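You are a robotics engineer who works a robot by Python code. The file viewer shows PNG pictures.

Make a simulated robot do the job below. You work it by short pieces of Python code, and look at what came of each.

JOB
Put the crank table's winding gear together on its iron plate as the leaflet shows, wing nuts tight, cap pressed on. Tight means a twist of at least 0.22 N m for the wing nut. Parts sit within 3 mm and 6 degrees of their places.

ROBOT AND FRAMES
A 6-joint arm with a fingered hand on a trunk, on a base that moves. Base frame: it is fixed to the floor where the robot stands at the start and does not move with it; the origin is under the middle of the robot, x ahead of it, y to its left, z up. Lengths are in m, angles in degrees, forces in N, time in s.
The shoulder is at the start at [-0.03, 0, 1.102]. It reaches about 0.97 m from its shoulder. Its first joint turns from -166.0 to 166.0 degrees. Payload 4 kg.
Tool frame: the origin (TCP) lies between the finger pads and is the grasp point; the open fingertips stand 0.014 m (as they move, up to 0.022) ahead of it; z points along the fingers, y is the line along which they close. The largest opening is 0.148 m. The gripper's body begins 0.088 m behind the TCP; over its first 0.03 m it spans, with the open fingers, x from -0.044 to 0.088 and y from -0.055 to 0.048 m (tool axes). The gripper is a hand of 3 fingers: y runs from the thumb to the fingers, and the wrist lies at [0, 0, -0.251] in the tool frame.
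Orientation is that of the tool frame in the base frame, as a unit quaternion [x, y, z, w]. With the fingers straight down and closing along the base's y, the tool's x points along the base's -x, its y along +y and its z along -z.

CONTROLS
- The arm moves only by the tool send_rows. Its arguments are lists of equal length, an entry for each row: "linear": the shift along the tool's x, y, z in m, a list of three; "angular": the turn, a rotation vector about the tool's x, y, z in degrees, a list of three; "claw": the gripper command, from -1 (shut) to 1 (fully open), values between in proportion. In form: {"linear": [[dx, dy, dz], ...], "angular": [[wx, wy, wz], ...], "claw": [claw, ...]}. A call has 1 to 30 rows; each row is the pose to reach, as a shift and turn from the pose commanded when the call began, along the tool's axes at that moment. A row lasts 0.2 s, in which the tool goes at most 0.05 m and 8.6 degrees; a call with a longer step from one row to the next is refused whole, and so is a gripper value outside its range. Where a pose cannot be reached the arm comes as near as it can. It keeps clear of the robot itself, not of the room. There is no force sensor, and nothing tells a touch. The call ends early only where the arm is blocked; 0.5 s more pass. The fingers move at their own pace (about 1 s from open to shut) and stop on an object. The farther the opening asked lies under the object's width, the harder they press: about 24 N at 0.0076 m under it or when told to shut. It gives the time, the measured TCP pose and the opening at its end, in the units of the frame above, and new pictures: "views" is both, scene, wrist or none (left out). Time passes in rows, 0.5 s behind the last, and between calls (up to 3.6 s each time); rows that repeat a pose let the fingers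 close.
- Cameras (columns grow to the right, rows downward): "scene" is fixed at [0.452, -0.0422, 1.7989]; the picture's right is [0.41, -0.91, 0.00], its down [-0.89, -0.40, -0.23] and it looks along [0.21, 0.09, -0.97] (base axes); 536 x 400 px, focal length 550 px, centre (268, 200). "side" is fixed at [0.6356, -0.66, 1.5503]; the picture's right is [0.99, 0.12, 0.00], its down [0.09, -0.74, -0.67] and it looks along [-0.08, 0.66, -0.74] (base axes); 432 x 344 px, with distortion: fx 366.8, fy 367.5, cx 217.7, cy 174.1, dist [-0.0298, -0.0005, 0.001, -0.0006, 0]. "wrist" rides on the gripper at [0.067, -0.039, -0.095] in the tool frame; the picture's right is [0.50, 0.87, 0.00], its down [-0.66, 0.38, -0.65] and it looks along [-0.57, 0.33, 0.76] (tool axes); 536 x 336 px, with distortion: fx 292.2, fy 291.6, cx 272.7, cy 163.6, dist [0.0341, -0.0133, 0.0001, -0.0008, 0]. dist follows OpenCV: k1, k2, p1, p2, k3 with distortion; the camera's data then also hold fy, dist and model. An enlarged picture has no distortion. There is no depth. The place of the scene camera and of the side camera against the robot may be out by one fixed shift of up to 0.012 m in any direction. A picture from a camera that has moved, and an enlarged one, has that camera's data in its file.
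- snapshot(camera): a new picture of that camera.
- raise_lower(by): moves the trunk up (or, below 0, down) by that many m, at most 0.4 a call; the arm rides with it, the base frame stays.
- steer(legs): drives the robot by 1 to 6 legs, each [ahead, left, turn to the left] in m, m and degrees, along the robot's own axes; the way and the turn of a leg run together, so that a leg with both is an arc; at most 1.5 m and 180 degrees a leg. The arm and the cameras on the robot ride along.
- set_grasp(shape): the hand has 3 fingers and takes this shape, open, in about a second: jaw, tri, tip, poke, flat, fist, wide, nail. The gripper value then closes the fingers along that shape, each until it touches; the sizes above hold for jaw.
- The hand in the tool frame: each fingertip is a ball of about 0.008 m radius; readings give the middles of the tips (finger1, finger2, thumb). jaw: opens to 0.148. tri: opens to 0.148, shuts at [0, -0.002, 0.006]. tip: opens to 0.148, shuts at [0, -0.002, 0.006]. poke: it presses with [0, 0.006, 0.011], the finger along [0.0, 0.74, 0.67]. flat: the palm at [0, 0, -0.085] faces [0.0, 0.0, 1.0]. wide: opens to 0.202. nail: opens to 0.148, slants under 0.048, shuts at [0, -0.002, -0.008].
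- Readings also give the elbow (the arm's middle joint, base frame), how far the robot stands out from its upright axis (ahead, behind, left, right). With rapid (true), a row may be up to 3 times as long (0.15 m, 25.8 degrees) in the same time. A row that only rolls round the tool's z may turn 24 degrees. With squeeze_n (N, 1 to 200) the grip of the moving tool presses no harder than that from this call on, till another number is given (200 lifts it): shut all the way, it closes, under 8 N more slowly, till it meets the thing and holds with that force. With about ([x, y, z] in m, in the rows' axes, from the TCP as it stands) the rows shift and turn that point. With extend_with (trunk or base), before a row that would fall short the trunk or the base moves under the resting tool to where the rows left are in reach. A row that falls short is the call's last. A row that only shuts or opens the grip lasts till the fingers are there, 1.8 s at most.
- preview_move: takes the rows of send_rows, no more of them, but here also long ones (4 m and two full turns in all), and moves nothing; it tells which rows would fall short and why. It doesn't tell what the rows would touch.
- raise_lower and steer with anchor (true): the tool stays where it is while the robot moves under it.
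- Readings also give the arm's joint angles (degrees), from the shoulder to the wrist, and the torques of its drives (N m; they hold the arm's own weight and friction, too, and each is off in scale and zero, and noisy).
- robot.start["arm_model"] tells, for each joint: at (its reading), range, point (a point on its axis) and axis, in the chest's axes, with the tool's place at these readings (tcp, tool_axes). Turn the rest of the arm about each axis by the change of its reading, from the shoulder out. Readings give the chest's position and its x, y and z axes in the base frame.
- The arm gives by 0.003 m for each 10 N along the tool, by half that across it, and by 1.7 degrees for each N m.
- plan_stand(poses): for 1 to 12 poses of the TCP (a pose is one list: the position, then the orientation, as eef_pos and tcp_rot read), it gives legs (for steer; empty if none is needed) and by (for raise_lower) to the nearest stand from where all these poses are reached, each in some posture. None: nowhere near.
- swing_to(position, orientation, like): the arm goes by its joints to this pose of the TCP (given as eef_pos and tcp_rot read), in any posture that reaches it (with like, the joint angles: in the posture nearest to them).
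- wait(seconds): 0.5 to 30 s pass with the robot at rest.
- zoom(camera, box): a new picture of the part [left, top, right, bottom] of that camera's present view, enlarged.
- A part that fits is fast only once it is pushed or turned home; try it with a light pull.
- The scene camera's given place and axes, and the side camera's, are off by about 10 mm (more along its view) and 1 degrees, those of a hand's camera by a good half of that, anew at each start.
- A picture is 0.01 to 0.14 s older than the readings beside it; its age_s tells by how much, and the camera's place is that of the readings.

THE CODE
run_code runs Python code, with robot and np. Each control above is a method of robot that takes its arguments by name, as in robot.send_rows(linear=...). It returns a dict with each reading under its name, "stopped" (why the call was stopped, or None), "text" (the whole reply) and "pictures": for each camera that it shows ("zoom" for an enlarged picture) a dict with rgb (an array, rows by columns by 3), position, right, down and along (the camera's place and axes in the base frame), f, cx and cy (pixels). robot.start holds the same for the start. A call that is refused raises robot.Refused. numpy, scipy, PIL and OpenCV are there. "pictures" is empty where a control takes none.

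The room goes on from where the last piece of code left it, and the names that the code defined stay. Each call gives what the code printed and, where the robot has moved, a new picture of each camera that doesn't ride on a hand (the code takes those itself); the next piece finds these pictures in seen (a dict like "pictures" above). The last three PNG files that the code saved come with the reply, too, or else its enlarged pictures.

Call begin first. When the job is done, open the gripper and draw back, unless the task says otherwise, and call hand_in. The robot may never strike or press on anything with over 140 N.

Request:
begin()

```text
The code runs in /workdir/runs/start0.
time_s: 0.0
eef_pos: [0.3365, -0.2357, 1.0288]
tcp_rot: [0.0, 1.0, 0.0, 0.0]
opening: 0.148
shape: jaw
fingertips: [[0.0708, 0.0414, 0.006], [-0.0713, 0.04, 0.0057], [0.0005, -0.0817, 0.0056]]
joint angles: [35.1, 8.1, 0.0, 111.0, 6.2, 53.9, -128.4]
joint torques: [0.49, -13.62, 0.14, -6.59, -0.12, 0.08, -0.06]
elbow: [0.0987, -0.0525, 1.4501]
trunk travel left (down, up): [-0.254, 0.063]
robot x, y, heading: [0.0039, -0.0001, -0.1]
stands out: [0.42, 0.291, 0.344, 0.327]
chest position: [-0.0593, 0.0008, 1.1071]
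chest axes: [[0.9885, 0.0, -0.1514], [0.0, 1.0, 0.0], [0.1514, 0.0, 0.9885]]
at 0 s; pictures: scene, side
```

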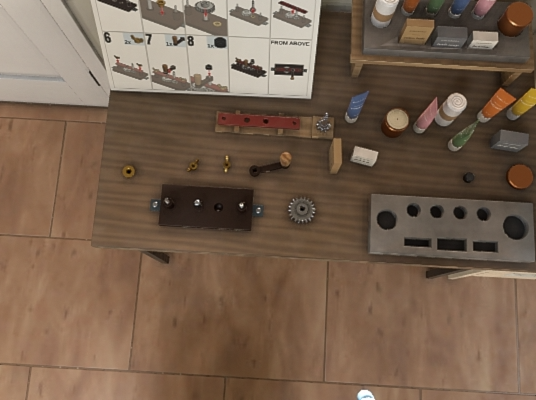

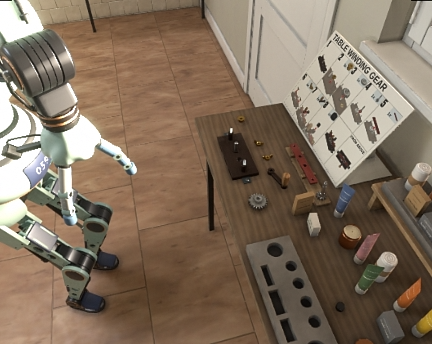

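```python
print(robot.start.keys())
print(robot.start["arm_model"])
from PIL import Image
def save(p,name): Image.fromarray(np.asarray(p['rgb']).astype(np.uint8)).save(name)
z1=robot.zoom(camera="side",box=[280,20,420,190]); 
print(z1['text'])
z2=robot.zoom(camera="scene",box=[95,0,325,105]); 
z3=robot.zoom(camera="scene",box=[110,95,350,245]); 
for i,z in enumerate([z1,z2,z3]):
    p=z['pictures']['zoom']; print(p['rgb'].shape,{k:v for k,v in p.items() if k!='rgb'}); save(p,f'z{i}.png')
```

```text
dict_keys(['stopped', 'text', 'time_s', 'eef_pos', 'tcp_rot', 'opening', 'shape', 'fingertips', 'joint angles', 'joint torques', 'elbow', 'trunk travel left (down, up)', 'robot x, y, heading', 'stands out', 'chest position', 'chest axes', 'pictures', 'arm_model'])
{'at': [35.05, 8.12, 0.0, 111.02, 6.19, 53.86, -128.4], 'range': [[-164.0, 164.0], [-84.0, 118.0], [0.0, 0.0], [2.0, 147.0], [-164.0, 164.0], [-115.0, 115.0], [-172.0, 172.0]], 'point': [[0.03, 0.0, -0.1675], [0.03, 0.0, 0.0], [0.043, -0.0091, 0.1112], [0.1041, -0.052, 0.3653], [0.1983, -0.1181, 0.3446], [0.3664, -0.236, 0.2302], [0.377, -0.236, 0.161]], 'axis': [[0.0, 0.0, -1.0], [0.5743, 0.8186, 0.0], [0.0, 0.0, 0.0], [0.5743, 0.8186, 0.0], [0.715, -0.5016, -0.4869], [0.614, 0.7837, 0.0942], [0.1516, 0.0, -0.9884]], 'slides': [False, False, False, False, False, False, False], 'tcp': [0.4044, -0.236, -0.0176], 'tool_axes': [[-0.9884, -0.0001, -0.1516], [-0.0001, 1.0, 0.0], [0.1516, 0.0, -0.9884]]}
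1.99 times; it has an f, cx and cy of its own
(343, 432, 3) {'position': array([ 0.6356, -0.66  ,  1.5503]), 'right': array([0.9926, 0.1213, 0.    ]), 'down': array([ 0.0901, -0.7374, -0.6694]), 'along': array([-0.0812,  0.6645, -0.7429]), 'f': 729.5, 'cx': -11.4, 'cy': 311.3, 'age_s': 0.045}
(400, 536, 3) {'position': array([ 0.452 , -0.0422,  1.7989]), 'right': array([ 0.4141, -0.9102,  0.    ]), 'down': array([-0.8863, -0.4032, -0.2279]), 'along': array([ 0.2074,  0.0944, -0.9737]), 'f': 1280.6, 'cx': 403.2, 'cy': 466.1, 'age_s': 0.043}
(400, 536, 3) {'position': array([ 0.452 , -0.0422,  1.7989]), 'right': array([ 0.4141, -0.9102,  0.    ]), 'down': array([-0.8863, -0.4032, -0.2279]), 'along': array([ 0.2074,  0.0944, -0.9737]), 'f': 1227.2, 'cx': 352.9, 'cy': 267.0, 'age_s': 0.043}
at 0 s; pictures: z0.png, z1.png, z2.png
```

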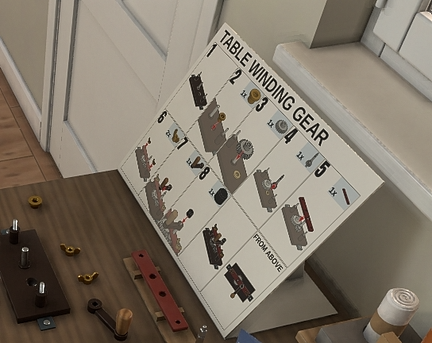

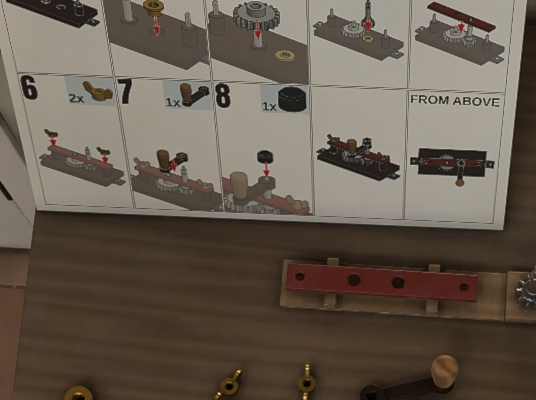

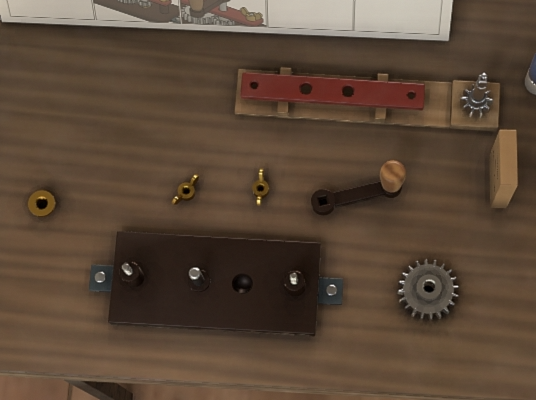

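```python
def zoom(cam,box,name=None):
    z=robot.zoom(camera=cam,box=box); p=z['pictures']['zoom']
    if name: save(p,name)
    return p
def tile(ps,name,cols=2):
    ims=[p['rgb'] if isinstance(p,dict) else p for p in ps]
    h=max(i.shape[0] for i in ims); w=max(i.shape[1] for i in ims)
    rows=(len(ims)+cols-1)//cols
    o=np.zeros((rows*h,cols*w,3),np.uint8)
    for k,i in enumerate(ims):
        o[(k//cols)*h:(k//cols)*h+i.shape[0],(k%cols)*w:(k%cols)*w+i.shape[1]]=i
    Image.fromarray(o).save(name)
a=[zoom('scene',b) for b in ([95,0,185,66],[165,0,255,66],[235,0,325,66],[100,28,190,95],[170,28,260,95],[230,28,320,95])]
tile(a,'a.png',3)
b=[zoom('side',b) for b in ([305,45,377,102],[335,70,407,127],[285,75,357,132],[310,115,382,172])]
tile(b,'b.png',2)
```

```text
at 0 s; pictures: a.png, b.png
```

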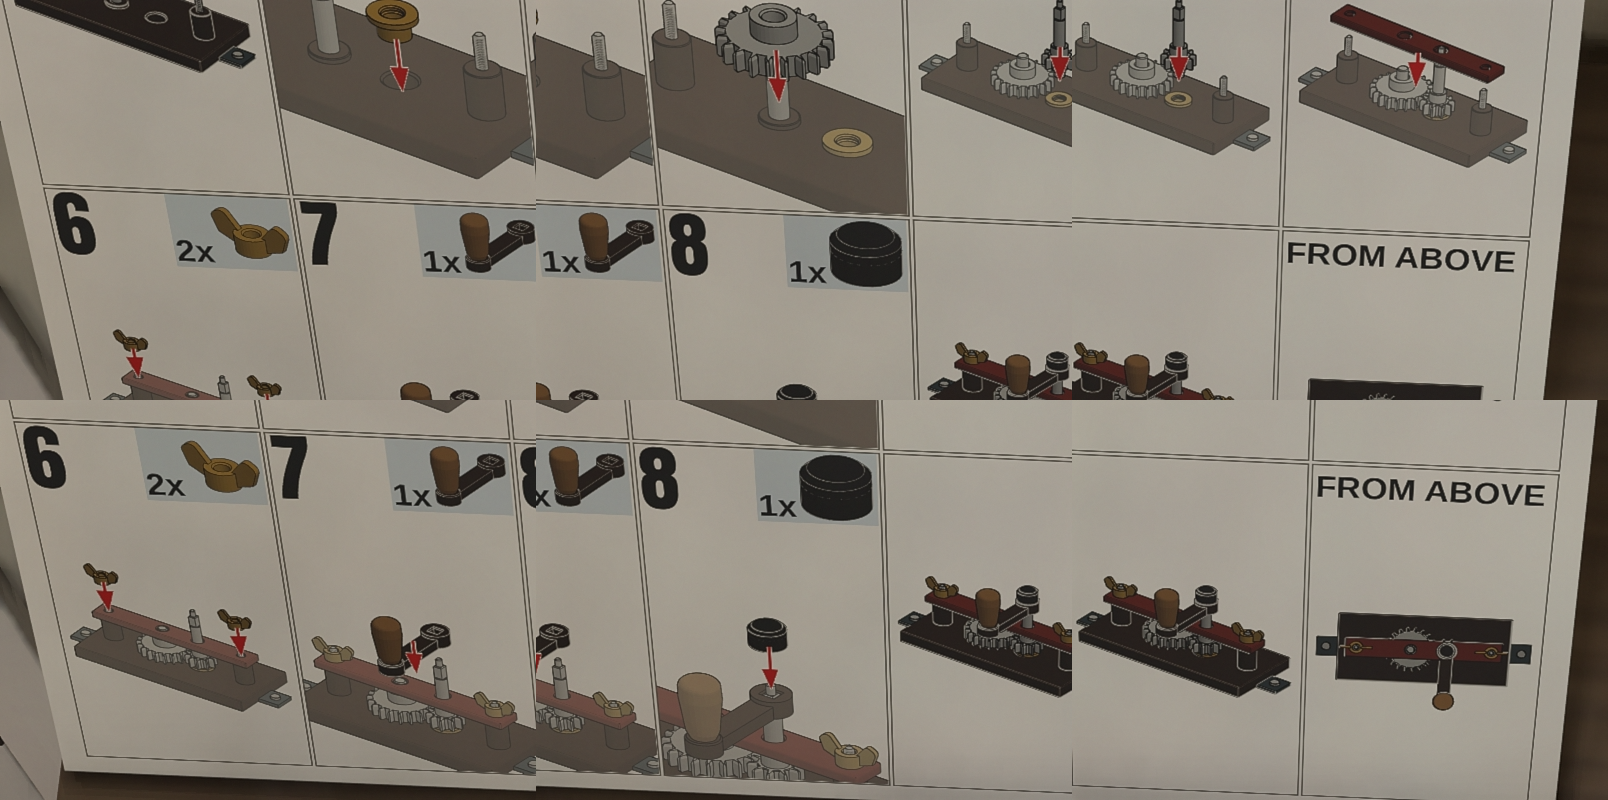

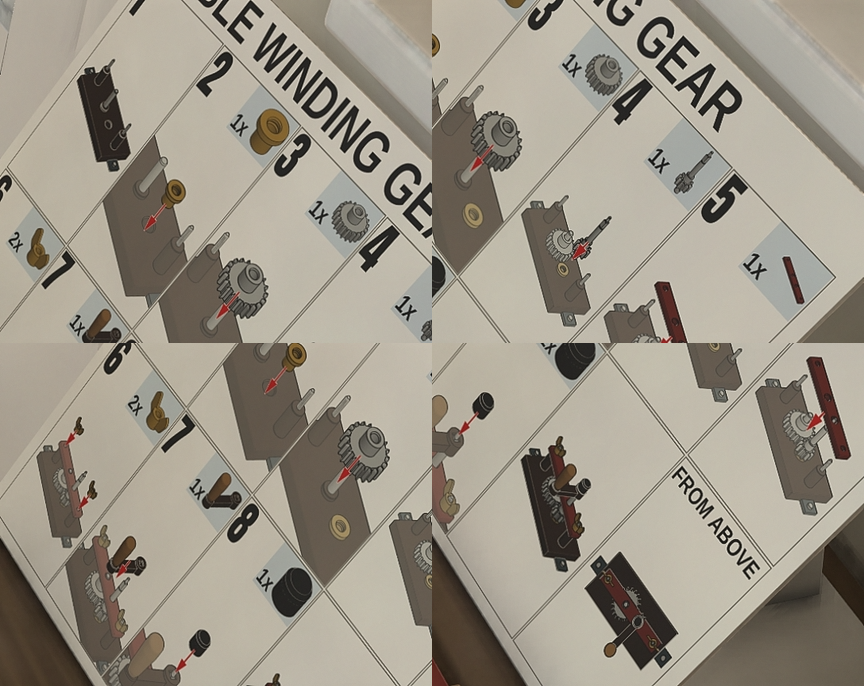

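```python
a=[zoom('scene',b) for b in ([112,145,202,212],[145,175,235,242],[210,175,300,242],[185,130,275,197],[265,100,355,167],[210,90,300,157],[260,170,350,237],[425,145,515,212],[245,130,335,197])]
tile(a,'a.png',3)
b=[zoom('side',b) for b in ([205,110,277,167],[215,140,287,197],[240,160,312,217],[280,135,352,192],[285,165,357,222],[305,280,377,337])]
tile(b,'b.png',3)
```

```text
at 0 s; pictures: a.png, b.png
```

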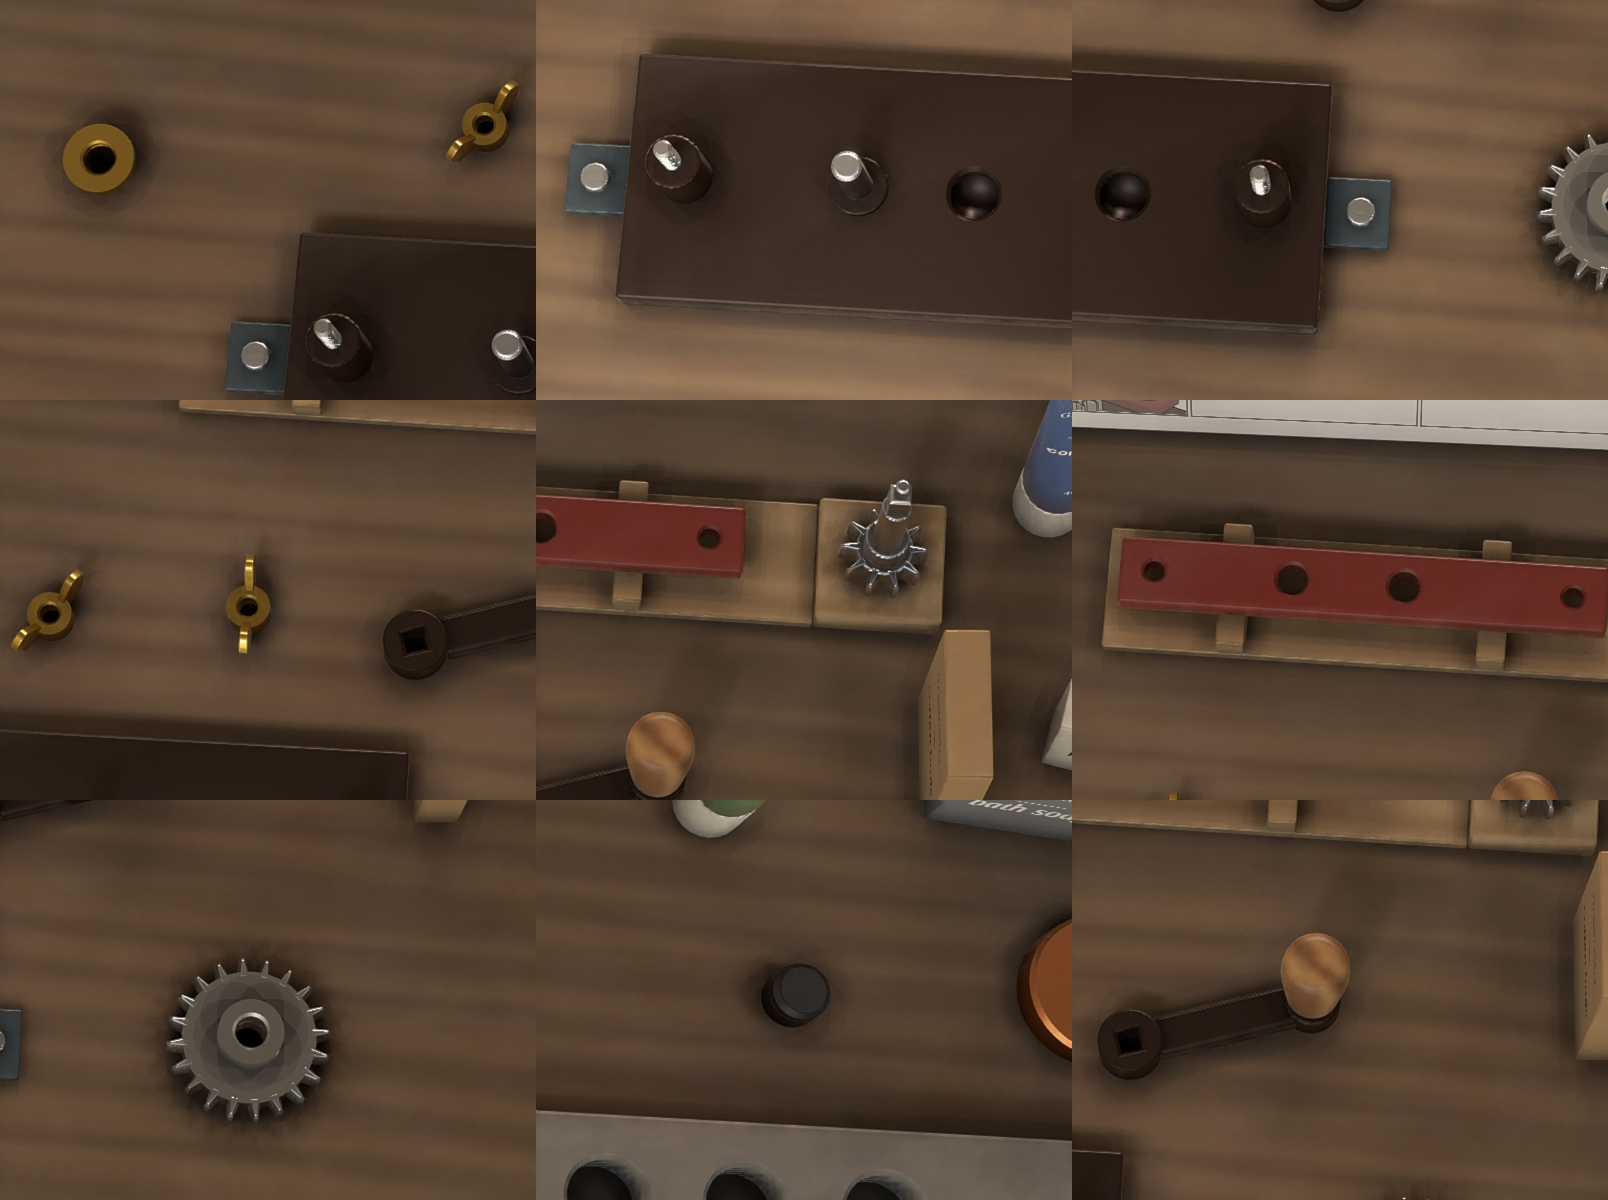

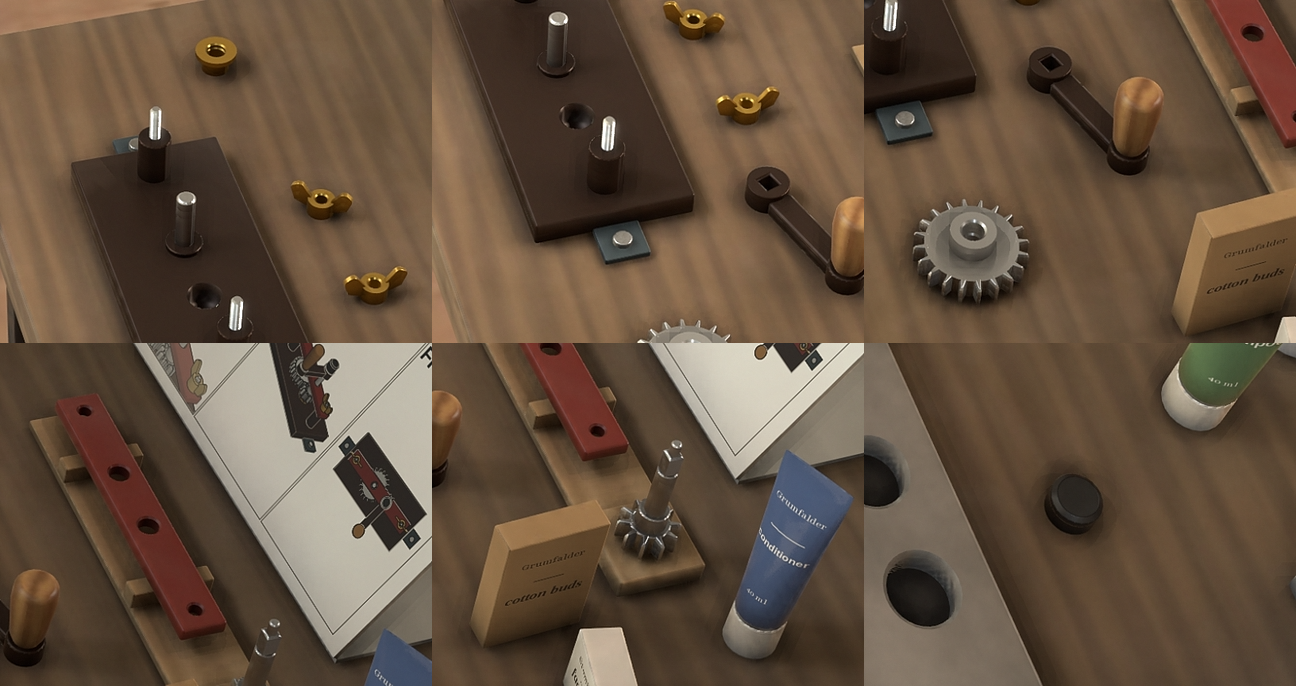

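```python
from scipy.spatial.transform import Rotation as Rot
import cv2
def ray(p,u,v):
    x=(u-p['cx'])/p['f']; y=(v-p['cy'])/p.get('fy',p['f'])
    if 'dist' in p:
        K=np.eye(3); pt=cv2.undistortPoints(np.array([[[x,y]]],float),K,np.array(p['dist'],float))[0,0]; x,y=pt
    d=np.array(p['right'])*x+np.array(p['down'])*y+np.array(p['along'])
    return np.array(p['position'],float),d/np.linalg.norm(d)
def tri(rs):
    A=np.zeros((3,3));b=np.zeros(3)
    for o,d in rs:
        M=np.eye(3)-np.outer(d,d);A+=M;b+=M@o
    X=np.linalg.solve(A,b)
    return X,[float(np.linalg.norm(np.cross(X-o,d))) for o,d in rs]
def onz(p,u,v,z):
    o,d=ray(p,u,v); return o+d*(z-o[2])/d[2]
def proj(p,X):
    X=np.asarray(X)-np.array(p['position']); c=np.array([X@p['right'],X@p['down'],X@p['along']])
    x,y=c[0]/c[2],c[1]/c[2]
    if 'dist' in p:
        k1,k2,p1,p2,k3=p['dist'];r2=x*x+y*y;s=1+k1*r2+k2*r2*r2+k3*r2**3
        x,y=x*s+2*p1*x*y+p2*(r2+2*x*x),y*s+p1*(r2+2*y*y)+2*p2*x*y
    return np.array([p['cx']+p['f']*x,p['cy']+p.get('fy',p['f'])*y])
np.set_printoptions(precision=4,suppress=True,linewidth=150)
A0=a;B0=b
def ta(u,v): return ray(A0[(v//400)*3+u//536],u%536,v%400)
def tb(u,v): return ray(B0[(v//343)*3+u//432],u%432,v%343)
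pts={'bush':((99,157),(215,49)),'studL':((663,149),(155,109)),'axle':((845,164),(186,197)),'hole':((973,194),(204,296)),'studR':((1259,172),(610,119)),
'boltR':((1360,211),(622,238)),'nut1':((484,124),(320,199)),'nut2':((248,607),(746,103)),'crankhole':((414,640),(769,183)),'gear':((250,1029),(973,229)),
'pintop':((903,487),(677,444)),'br1':((1154,571),(84,410)),'br2':((1292,579),(118,472)),'br3':((1404,587),(147,525)),'br4':((1573,597),(194,609)),'cap':((802,990),(1077,495)),
'knob':((1315,965),(1139,94)),'pl_nl':((618,297),(72,162)),'pl_fl':((640,55),(216,138)),'pl_nr':((1317,327),(535,230)),'pl_fr':((1331,86),(694,196))}
P0={}
for k,(s,t) in pts.items():
    X,e=tri([ta(*s),tb(*t)]);P0[k]=X;print(k,X,np.round(e,4))
```

```text
bush [0.6049 0.335  0.7425] [0.0106 0.0106]
studL [0.5787 0.2287 0.7851] [0.0098 0.0098]
axle [0.6003 0.1767 0.7722] [0.0097 0.0097]
hole [0.6141 0.1412 0.7367] [0.0098 0.0098]
studR [0.6319 0.0969 0.7819] [0.0092 0.0092]
boltR [0.6433 0.0679 0.7282] [0.0096 0.0096]
nut1 [0.6707 0.2249 0.7345] [0.0102 0.0102]
nut2 [0.7013 0.1651 0.7337] [0.0097 0.0097]
crankhole [0.7143 0.1091 0.7337] [0.0093 0.0093]
gear [ 0.6799 -0.0098  0.7426] [0.0094 0.0094]
pintop [0.8559 0.02   0.8039] [0.0085 0.0085]
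br1 [0.7826 0.209  0.7505] [0.0096 0.0096]
br2 [0.7996 0.1653 0.7495] [0.0097 0.0097]
br3 [0.8132 0.1296 0.7485] [0.0096 0.0096]
br4 [0.8342 0.0761 0.7474] [0.0095 0.0095]
cap [ 0.8833 -0.2899  0.7295] [0.0083 0.0083]
knob [0.7533 0.059  0.7716] [0.0092 0.0092]
pl_nl [0.5341 0.2318 0.7395] [0.0098 0.0098]
pl_fl [0.6107 0.263  0.7381] [0.0098 0.0098]
pl_nr [0.6006 0.0637 0.733 ] [0.0101 0.0101]
pl_fr [0.6771 0.094  0.7353] [0.0094 0.0094]
at 0 s; pictures: none, as the robot has not moved
```

```python
s=robot.snapshot(camera='wrist'); print(s['text']); pw=s['pictures']['wrist']; print({k:v for k,v in pw.items() if k!='rgb'})
z=zoom('side',[0,90,160,240]); z2=zoom('side',[0,0,432,344])
tile([pw,z,z2],'a.png',3)
sc=robot.start['pictures']['scene']
for uv in [(92,245),(300,255),(536,266),(110,92),(310,97)]: print(uv,onz(sc,*uv,0.72))
q=[0,1,0,0]
print(robot.plan_stand(poses=[[0.605,0.335,0.74]+q,[0.856,0.02,0.78]+q,[0.68,-0.01,0.74]+q,[0.78,0.21,0.75]+q,[0.61,0.15,0.9]+q,[0.58,0.23,0.78]+q])['text'])
print(robot.plan_stand(poses=[[0.605,0.335,0.74]+q,[0.856,0.02,0.78]+q,[0.68,-0.01,0.74]+q,[0.78,0.21,0.75]+q,[0.61,0.15,0.9]+q,[0.58,0.23,0.78]+q,[0.883,-0.29,0.73]+q])['text'])
```

```text
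taken
{'position': array([ 0.2694, -0.275 ,  1.1226]), 'right': array([-0.5008,  0.8656, -0.002 ]), 'down': array([0.6541, 0.38  , 0.6541]), 'along': array([ 0.5669,  0.3261, -0.7564]), 'f': 292.2, 'cx': 272.7, 'cy': 163.6, 'fy': 291.6, 'dist': array([ 0.0341, -0.0133,  0.0001, -0.0008,  0.    ]), 'model': 'radial', 'age_s': 0.042}
(92, 245) [0.4544 0.3415 0.72  ]
(300, 255) [ 0.6066 -0.0411  0.72  ]
(536, 266) [ 0.7785 -0.4711  0.72  ]
(110, 92) [0.7569 0.4635 0.72  ]
(310, 97) [0.9216 0.0742 0.72  ]
legs: [[0.3, 0.0, 0.0]]
by: 0.0
legs: [[0.375, -0.15, 0.0]]
by: 0.0
at 0 s; pictures: scene, side, a.png
```

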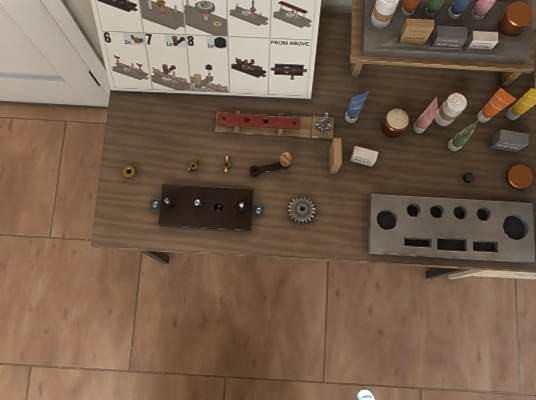

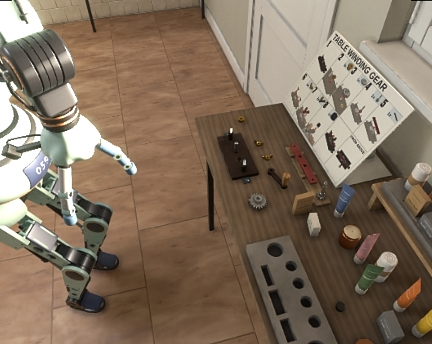

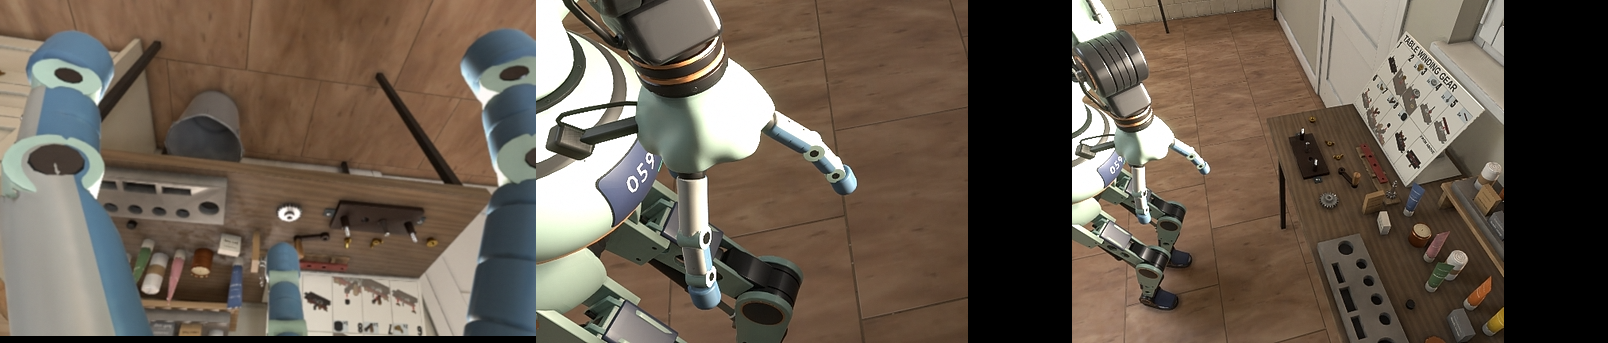

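```python
sd=robot.start['pictures']['side']
for n,uv,zs in [('toeL',(118,262),[0.02]),('toeR',(104,304),[0.02]),('kneeL',(112,215),[0.3,0.4,0.5]),('kneeR',(88,262),[0.3,0.4,0.5]),('chest',(50,175),[0.9,1.0,1.1]),('tleg',(211,230),[0])]:
    print(n,[onz(sd,*uv,z) for z in zs])
for n,uv,zs in [('leg1',(380,77),[0]),('leg2',(158,44),[0]),('bin',(205,92),[0]),('cab',(150,40),[0])]:
    print(n,[onz(pw,*uv,z) for z in zs])
z=zoom('side',[0,150,200,344]); z2=zoom('wrist',[100,0,480,220]);tile([z,z2],'a.png')
```

```text
toeL [array([0.0763, 0.1101, 0.02  ])]
toeR [array([ 0.0762, -0.0908,  0.02  ])]
kneeL [array([0.0884, 0.177 , 0.3   ]), array([0.1322, 0.1101, 0.4   ]), array([0.1759, 0.0431, 0.5   ])]
kneeR [array([ 0.0655, -0.0451,  0.3   ]), array([ 0.1111, -0.0943,  0.4   ]), array([ 0.1567, -0.1435,  0.5   ])]
chest [array([ 0.1662, -0.1297,  0.9   ]), array([ 0.2384, -0.2112,  1.    ]), array([ 0.3106, -0.2928,  1.1   ])]
tleg [array([ 0.4785,  0.3496, -0.    ])]
leg1 [array([0.495 , 0.3511, 0.    ])]
leg2 [array([ 0.8144, -0.4558,  0.    ])]
bin [array([ 0.9097, -0.234 ,  0.    ])]
cab [array([ 0.815 , -0.4849,  0.    ])]
at 0 s; pictures: a.png
```

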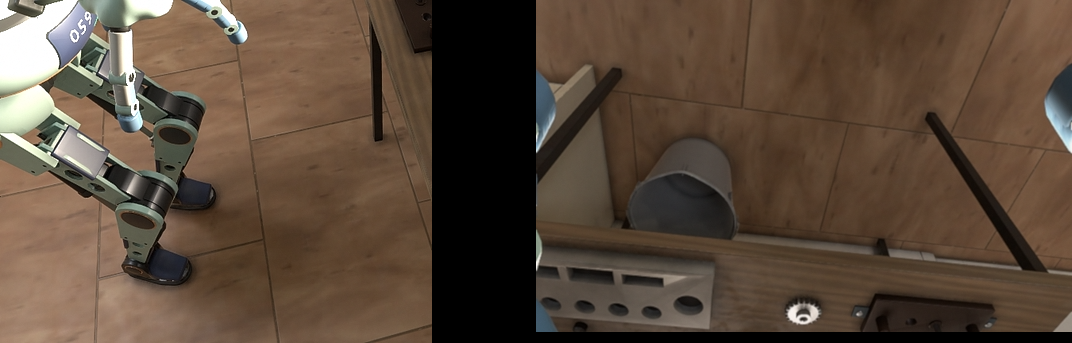

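```python
r=robot.steer(legs=[[0,0,21.7],[0.24,-0.16,0]]); print(r['text'])
p=r['pictures']['scene']; print({k:v for k,v in p.items() if k!='rgb'})
s=robot.snapshot(camera='wrist'); save(s['pictures']['wrist'],'a.png')
```

```text
time_s: 3.5
eef_pos: [0.6808, -0.1539, 1.029]
tcp_rot: [-0.188, 0.982, 0.001, 0.0]
opening: 0.148
shape: jaw
fingertips: [[0.0708, 0.0414, 0.006], [-0.0713, 0.04, 0.0057], [0.0005, -0.0817, 0.0056]]
joint angles: [35.1, 8.1, 0.0, 111.0, 6.2, 53.9, -128.4]
joint torques: [0.64, -12.99, 0.07, -6.57, -0.09, 0.04, 0.01]
elbow: [0.3905, -0.0703, 1.4522]
trunk travel left (down, up): [-0.254, 0.063]
robot x, y, heading: [0.2806, -0.0613, 21.7]
stands out: [0.42, 0.291, 0.344, 0.327]
chest position: [0.224, -0.0801, 1.1071]
chest axes: [[0.9184, 0.3653, -0.1517], [-0.3696, 0.9292, 0.0001], [0.141, 0.0559, 0.9884]]
{'position': array([ 0.452 , -0.0422,  1.7989]), 'right': array([ 0.4141, -0.9102,  0.    ]), 'down': array([-0.8863, -0.4032, -0.2279]), 'along': array([ 0.2074,  0.0944, -0.9737]), 'f': 549.5, 'cx': 268.0, 'cy': 200.0, 'age_s': 0.019}
at 4 s; pictures: scene, side, a.png
```

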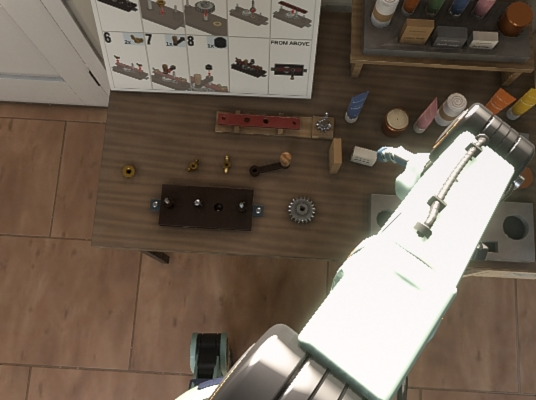

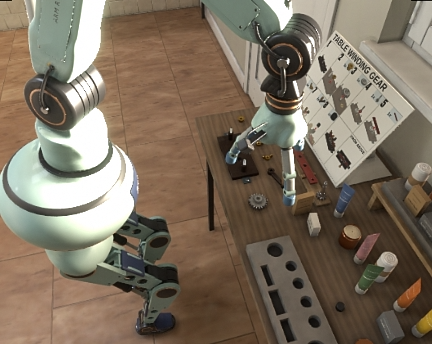

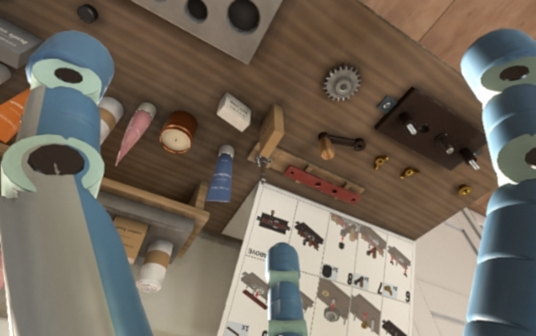

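```python
R0=Rot.from_quat([0,1,0,0])
def Ryaw(y): return Rot.from_euler('z',y,degrees=True)*R0
class S: pass
st=S(); st.r=r; st.claw=1.0
def pos(): return np.array(st.r['eef_pos'],float)
def rot(): return Rot.from_quat(st.r['tcp_rot'])
def yaw():
    x=rot().apply([-1,0,0]); return np.degrees(np.arctan2(x[1],x[0]))
def tilt():
    z=rot().apply([0,0,1]); return np.degrees(z[:2])
def cl(w): return float(np.clip(2*w/0.148-1,-1,1))
def brief(tag=''):
    r=st.r
    print(tag,'t',r['time_s'],'pos',pos(),'yaw %.1f'%yaw(),'tilt',np.round(tilt(),2),'open',r['opening'],'j',r['joint angles'],'stopped',r['stopped'])
def send(lin,ang,claw,**kw):
    lin=[[float(x) for x in l] for l in lin]; ang=[[float(x) for x in l] for l in ang]
    r=robot.send_rows(linear=lin,angular=ang,claw=[float(c) for c in claw],**kw); st.r=r; st.claw=claw[-1]
    if r['stopped']: print('STOPPED',r['stopped'])
    return r
def rel(d=(0,0,0),dyaw=0,step=0.03,astep=8.0,claw=None,hold=0,rv=None,**kw):
    # shift d in base axes, turn dyaw about the vertical (or rv: base rotation vector, deg)
    d=np.array(d,float); w=np.array([0,0,dyaw],float) if rv is None else np.array(rv,float)
    n=max(1,int(np.ceil(np.linalg.norm(d)/step-1e-9)),int(np.ceil(np.linalg.norm(w)/astep-1e-9)))
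    c=st.claw if claw is None else claw
    k=0
    while k<n:
        m=min(30-hold,n-k); Ri=rot().inv()
        lin=[Ri.apply(d*(i+1)/n) for i in range(m)]; ang=[Ri.apply(w*(i+1)/n) for i in range(m)]
        k+=m
        if k==n: lin+=[lin[-1]]*hold; ang+=[ang[-1]]*hold
        r=send(lin,ang,[c]*len(lin),**kw)
        if r['stopped']: break
    return st.r
def wrap(a): return (a+180)%360-180
def goto(P,y=None,step=0.03,it=2,claw=None,tol=0.0003,Rt=None,**kw):
    P=np.array(P,float)
    if y is None: y=yaw()
    # choose the turn's way so that the last joint stays within range
    dy=wrap(y-yaw()); b=np.array(st.r['chest position'][:2]); 
    az=lambda Q: np.degrees(np.arctan2(Q[1]-b[1],Q[0]-b[0]))
    j7=st.r['joint angles'][6]-dy+wrap(az(P)-az(pos()))
    if j7>175: dy+=360
    elif j7<-175: dy-=360
    if abs(dy)>20:
        r=rel(P-pos(),dy,step=step,claw=claw,**kw)
        if r['stopped']: return r
    T=Ryaw(y) if Rt is None else Rt
    for i in range(it):
        w=(T*rot().inv()).as_rotvec(degrees=True); d=P-pos()
        if i>0 and np.linalg.norm(d)<tol and np.linalg.norm(w)<0.25: break
        r=rel(d,rv=w,step=step,claw=claw,**kw)
        if r['stopped']: break
    return st.r
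def grip(w=None,claw=None,n=1,**kw):
    c=cl(w) if claw is None else claw
    return send([[0,0,0]]*n,[[0,0,0]]*n,[c]*n,**kw)
def snap(cam='wrist'):
    p=robot.snapshot(camera=cam)['pictures'][cam]; return p
goto([0.62,0.12,1.0],21.7); brief()
goto([0.61,0.15,0.87],21.7); brief()
p=snap(); save(p,'a.png'); print({k:v for k,v in p.items() if k!='rgb'}); print(st.r['text'])
```

```text
t 6.6 pos [0.6204 0.1194 1.0002] yaw 21.6 tilt [-0.02  0.11] open 0.148 j [-6.1, 6.1, 0.0, 117.5, -1.2, 47.7, -83.2] stopped None
 t 8.6 pos [0.6118 0.1494 0.8705] yaw 21.6 tilt [-0.02  0.11] open 0.148 j [-10.2, 21.9, 0.0, 121.0, -3.2, 28.6, -77.1] stopped None
{'position': array([0.5609, 0.089 , 0.9638]), 'right': array([-0.7852,  0.6193, -0.0008]), 'down': array([0.468 , 0.594 , 0.6544]), 'along': array([ 0.4058,  0.5134, -0.7561]), 'f': 292.2, 'cx': 272.7, 'cy': 163.6, 'fy': 291.6, 'dist': array([ 0.0341, -0.0133,  0.0001, -0.0008,  0.    ]), 'model': 'radial', 'age_s': 0.043}
time_s: 8.6
eef_pos: [0.6118, 0.1494, 0.8705]
tcp_rot: [-0.187, 0.982, 0.001, 0.0]
opening: 0.148
shape: jaw
fingertips: [[0.0708, 0.0414, 0.006], [-0.0713, 0.04, 0.0057], [0.0005, -0.0817, 0.0056]]
joint angles: [-10.2, 21.9, 0.0, 121.0, -3.2, 28.6, -77.1]
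joint torques: [-0.24, -15.35, -0.63, -4.63, -0.01, 0.11, -0.04]
elbow: [0.4482, 0.037, 1.4101]
joints allow a turn about the tool's z of: [250.0, -90.0]
trunk travel left (down, up): [-0.254, 0.063]
robot x, y, heading: [0.281, -0.0614, 21.7]
stands out: [0.468, 0.291, 0.344, 0.26]
chest position: [0.2239, -0.0803, 1.107]
chest axes: [[0.9185, 0.3653, -0.1513], [-0.3695, 0.9292, 0.0], [0.1406, 0.0559, 0.9885]]
at 9 s; pictures: scene, side, a.png
```

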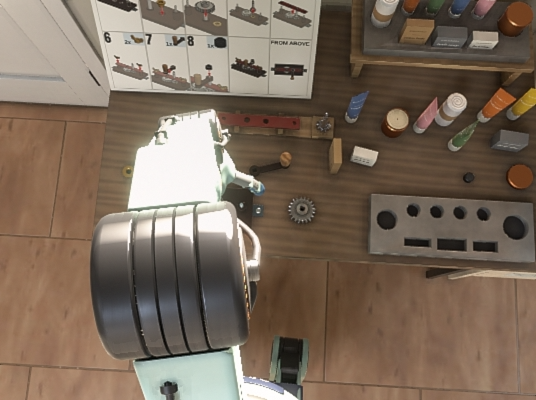

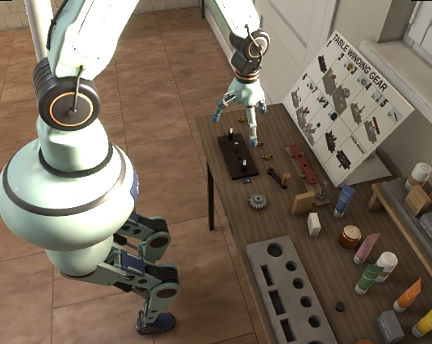

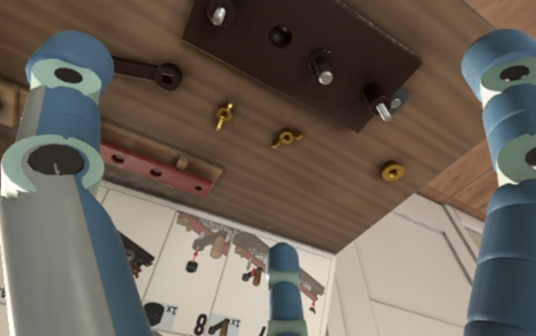

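```python
import pickle,time
def zoomat(cam,base,X,w=90):
    u,v=proj(base,X); H,W=base['rgb'].shape[:2]; h=w*H/W
    l=np.clip(u-w/2,0,W-w); t=np.clip(v-h/2,0,H-h)
    return zoom(cam,[int(round(l)),int(round(t)),int(round(l+w)),int(round(t+h))])
def inview(p,X,m=12):
    u,v=proj(p,X); H,W=p['rgb'].shape[:2]
    return m<u<W-m and m<v<H-m and (np.asarray(X)-p['position'])@p['along']>0
F0=dict(studL=P0['studL'],axle=P0['axle'],hole=P0['hole'],studR=P0['studR'],bush=P0['bush'],nut1=P0['nut1'],nut2=P0['nut2'],crankhole=P0['crankhole'],gear=P0['gear'],boltR=P0['boltR'],boltL=np.array([0.5675,0.259,0.732]))
views=[]
def takeview():
    p=snap(); v=dict(base=p,r={k:x for k,x in st.r.items() if k!='pictures'},z={})
    for k,X in F0.items():
        if inview(p,X): v['z'][k]=zoomat('wrist',p,X,w=90)
    views.append(v); return v
goto([0.59,0.12,0.85],21.7); brief()
t0=time.time(); v=takeview(); print(time.time()-t0,list(v['z']))
tile([v['base']]+list(v['z'].values()),'a.png',3)
print({k:x for k,x in v['z']['axle'].items() if k!='rgb'})
```

```text
t 10.0 pos [0.5902 0.1204 0.8492] yaw 22.0 tilt [ 0.27 -0.18] open 0.148 j [-8.1, 21.8, 0.0, 127.7, -3.9, 22.0, -78.7] stopped None
8.029480457305908 ['studL', 'axle', 'hole', 'studR', 'bush', 'nut1', 'nut2', 'crankhole', 'boltR', 'boltL']
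{'position': array([0.5412, 0.0582, 0.943 ]), 'right': array([-0.789 ,  0.6143, -0.005 ]), 'down': array([0.4627, 0.5996, 0.6529]), 'along': array([ 0.4041,  0.5129, -0.7574]), 'f': 1730.4, 'cx': 47.6, 'cy': 270.1, 'age_s': 0.027}
at 10 s; pictures: scene, side, a.png
```

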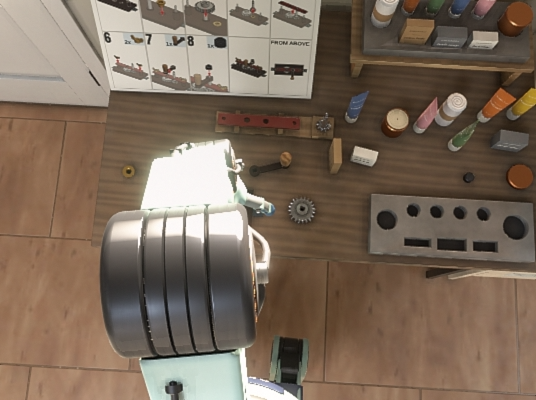

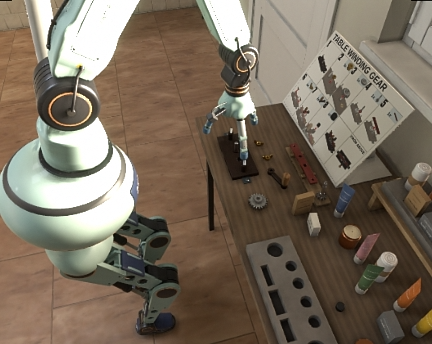

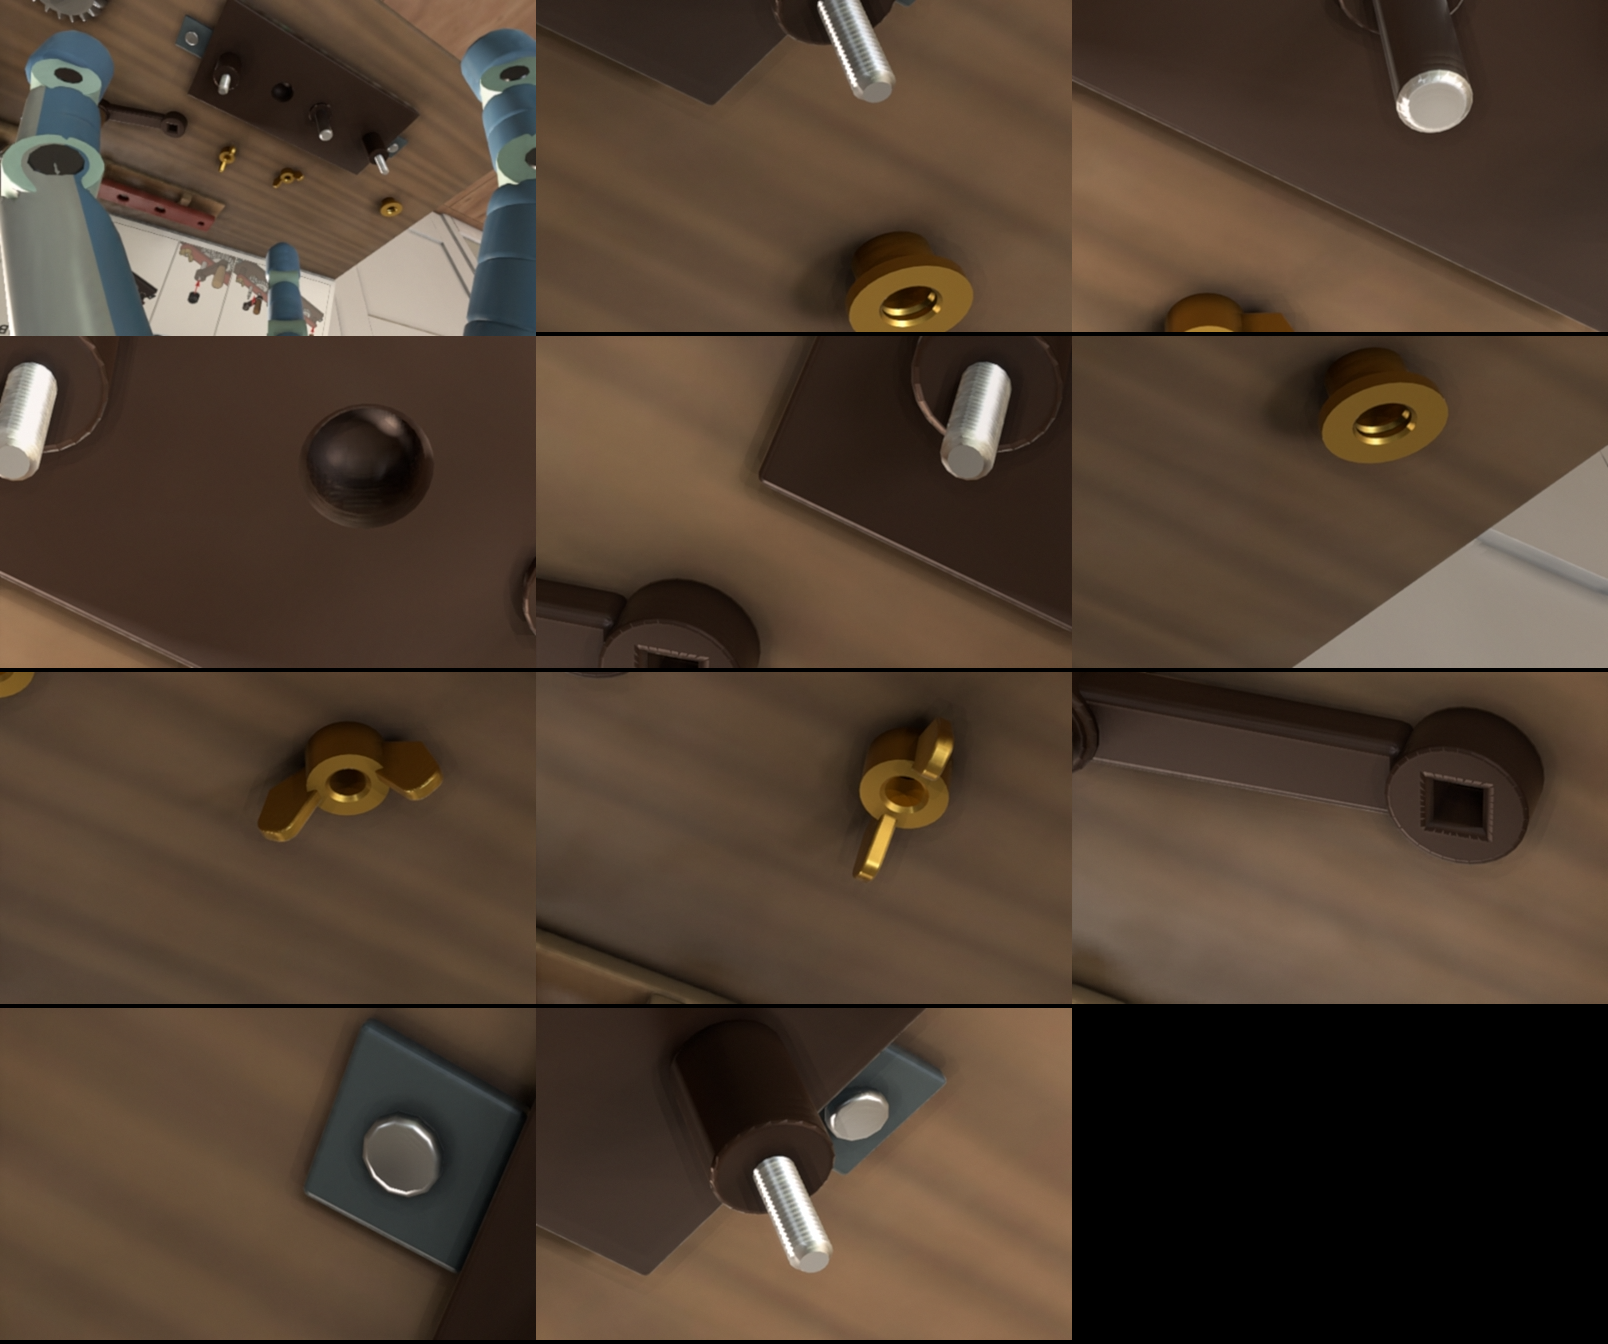

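```python
def pick(v,picks,cols=3,first=1,W=536,H=336):
    keys=list(v['z']); v.setdefault('obs',{})
    for k,(u,w) in picks.items():
        i=(w//H)*cols+u//W-first
        p=v['z'][keys[int(i)]]; v['obs'][k]=(p,np.array([u%W,w%H],float))
pick(views[0],dict(studL=(875,90),axle=(1435,103),hole=(367,465),studR=(966,461),bush=(1385,422),nut1=(347,784),nut2=(904,793),crankhole=(1458,806),boltR=(401,1156),boltL=(860,1116)))
for k,(p,uv) in views[0]['obs'].items():
    F0[k]=onz(p,*uv,F0[k][2]); print(k,F0[k])
F0['gear']=P0['gear']+F0['boltR']-P0['boltR']
def lookpos(X,y,h,f=0.6): 
    a=np.radians(y+30); return np.array([X[0]-f*h*np.cos(a),X[1]-f*h*np.sin(a),X[2]+h])
C=np.array([0.62,0.17,0.75])
goto(lookpos(C,-68,0.09),-68); brief(); v=takeview()
tile([v['base']]+list(v['z'].values()),'a.png',3); print(list(v['z']))
goto(lookpos(C,-158,0.09),-158); brief(); v=takeview()
tile([v['base']]+list(v['z'].values()),'b.png',3); print(list(v['z']))
```

```text
studL [0.5659 0.2219 0.7851]
axle [0.586  0.1761 0.7722]
hole [0.6004 0.1451 0.7367]
studR [0.6156 0.1038 0.7819]
bush [0.5892 0.3192 0.7425]
nut1 [0.6525 0.223  0.7345]
nut2 [0.6818 0.1681 0.7337]
crankhole [0.6956 0.1161 0.7337]
boltR [0.6291 0.0766 0.7282]
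boltL [0.5559 0.2533 0.732 ]
 t 13.9 pos [0.5783 0.2029 0.8393] yaw -67.8 tilt [-0.   -0.41] open 0.148 j [-18.7, 26.7, 0.0, 120.2, -7.3, 25.2, 24.6] stopped None
['studL', 'axle', 'hole', 'studR', 'nut1', 'nut2', 'crankhole', 'gear', 'boltR']
 t 17.6 pos [0.6538 0.2119 0.8404] yaw -157.9 tilt [-0.25  0.07] open 0.148 j [-13.5, 32.2, 0.0, 106.7, -3.2, 32.9, 105.6] stopped None
['studL', 'axle', 'hole', 'studR', 'nut1', 'nut2', 'crankhole', 'gear', 'boltR', 'boltL']
at 18 s; pictures: scene, side, a.png, b.png
```

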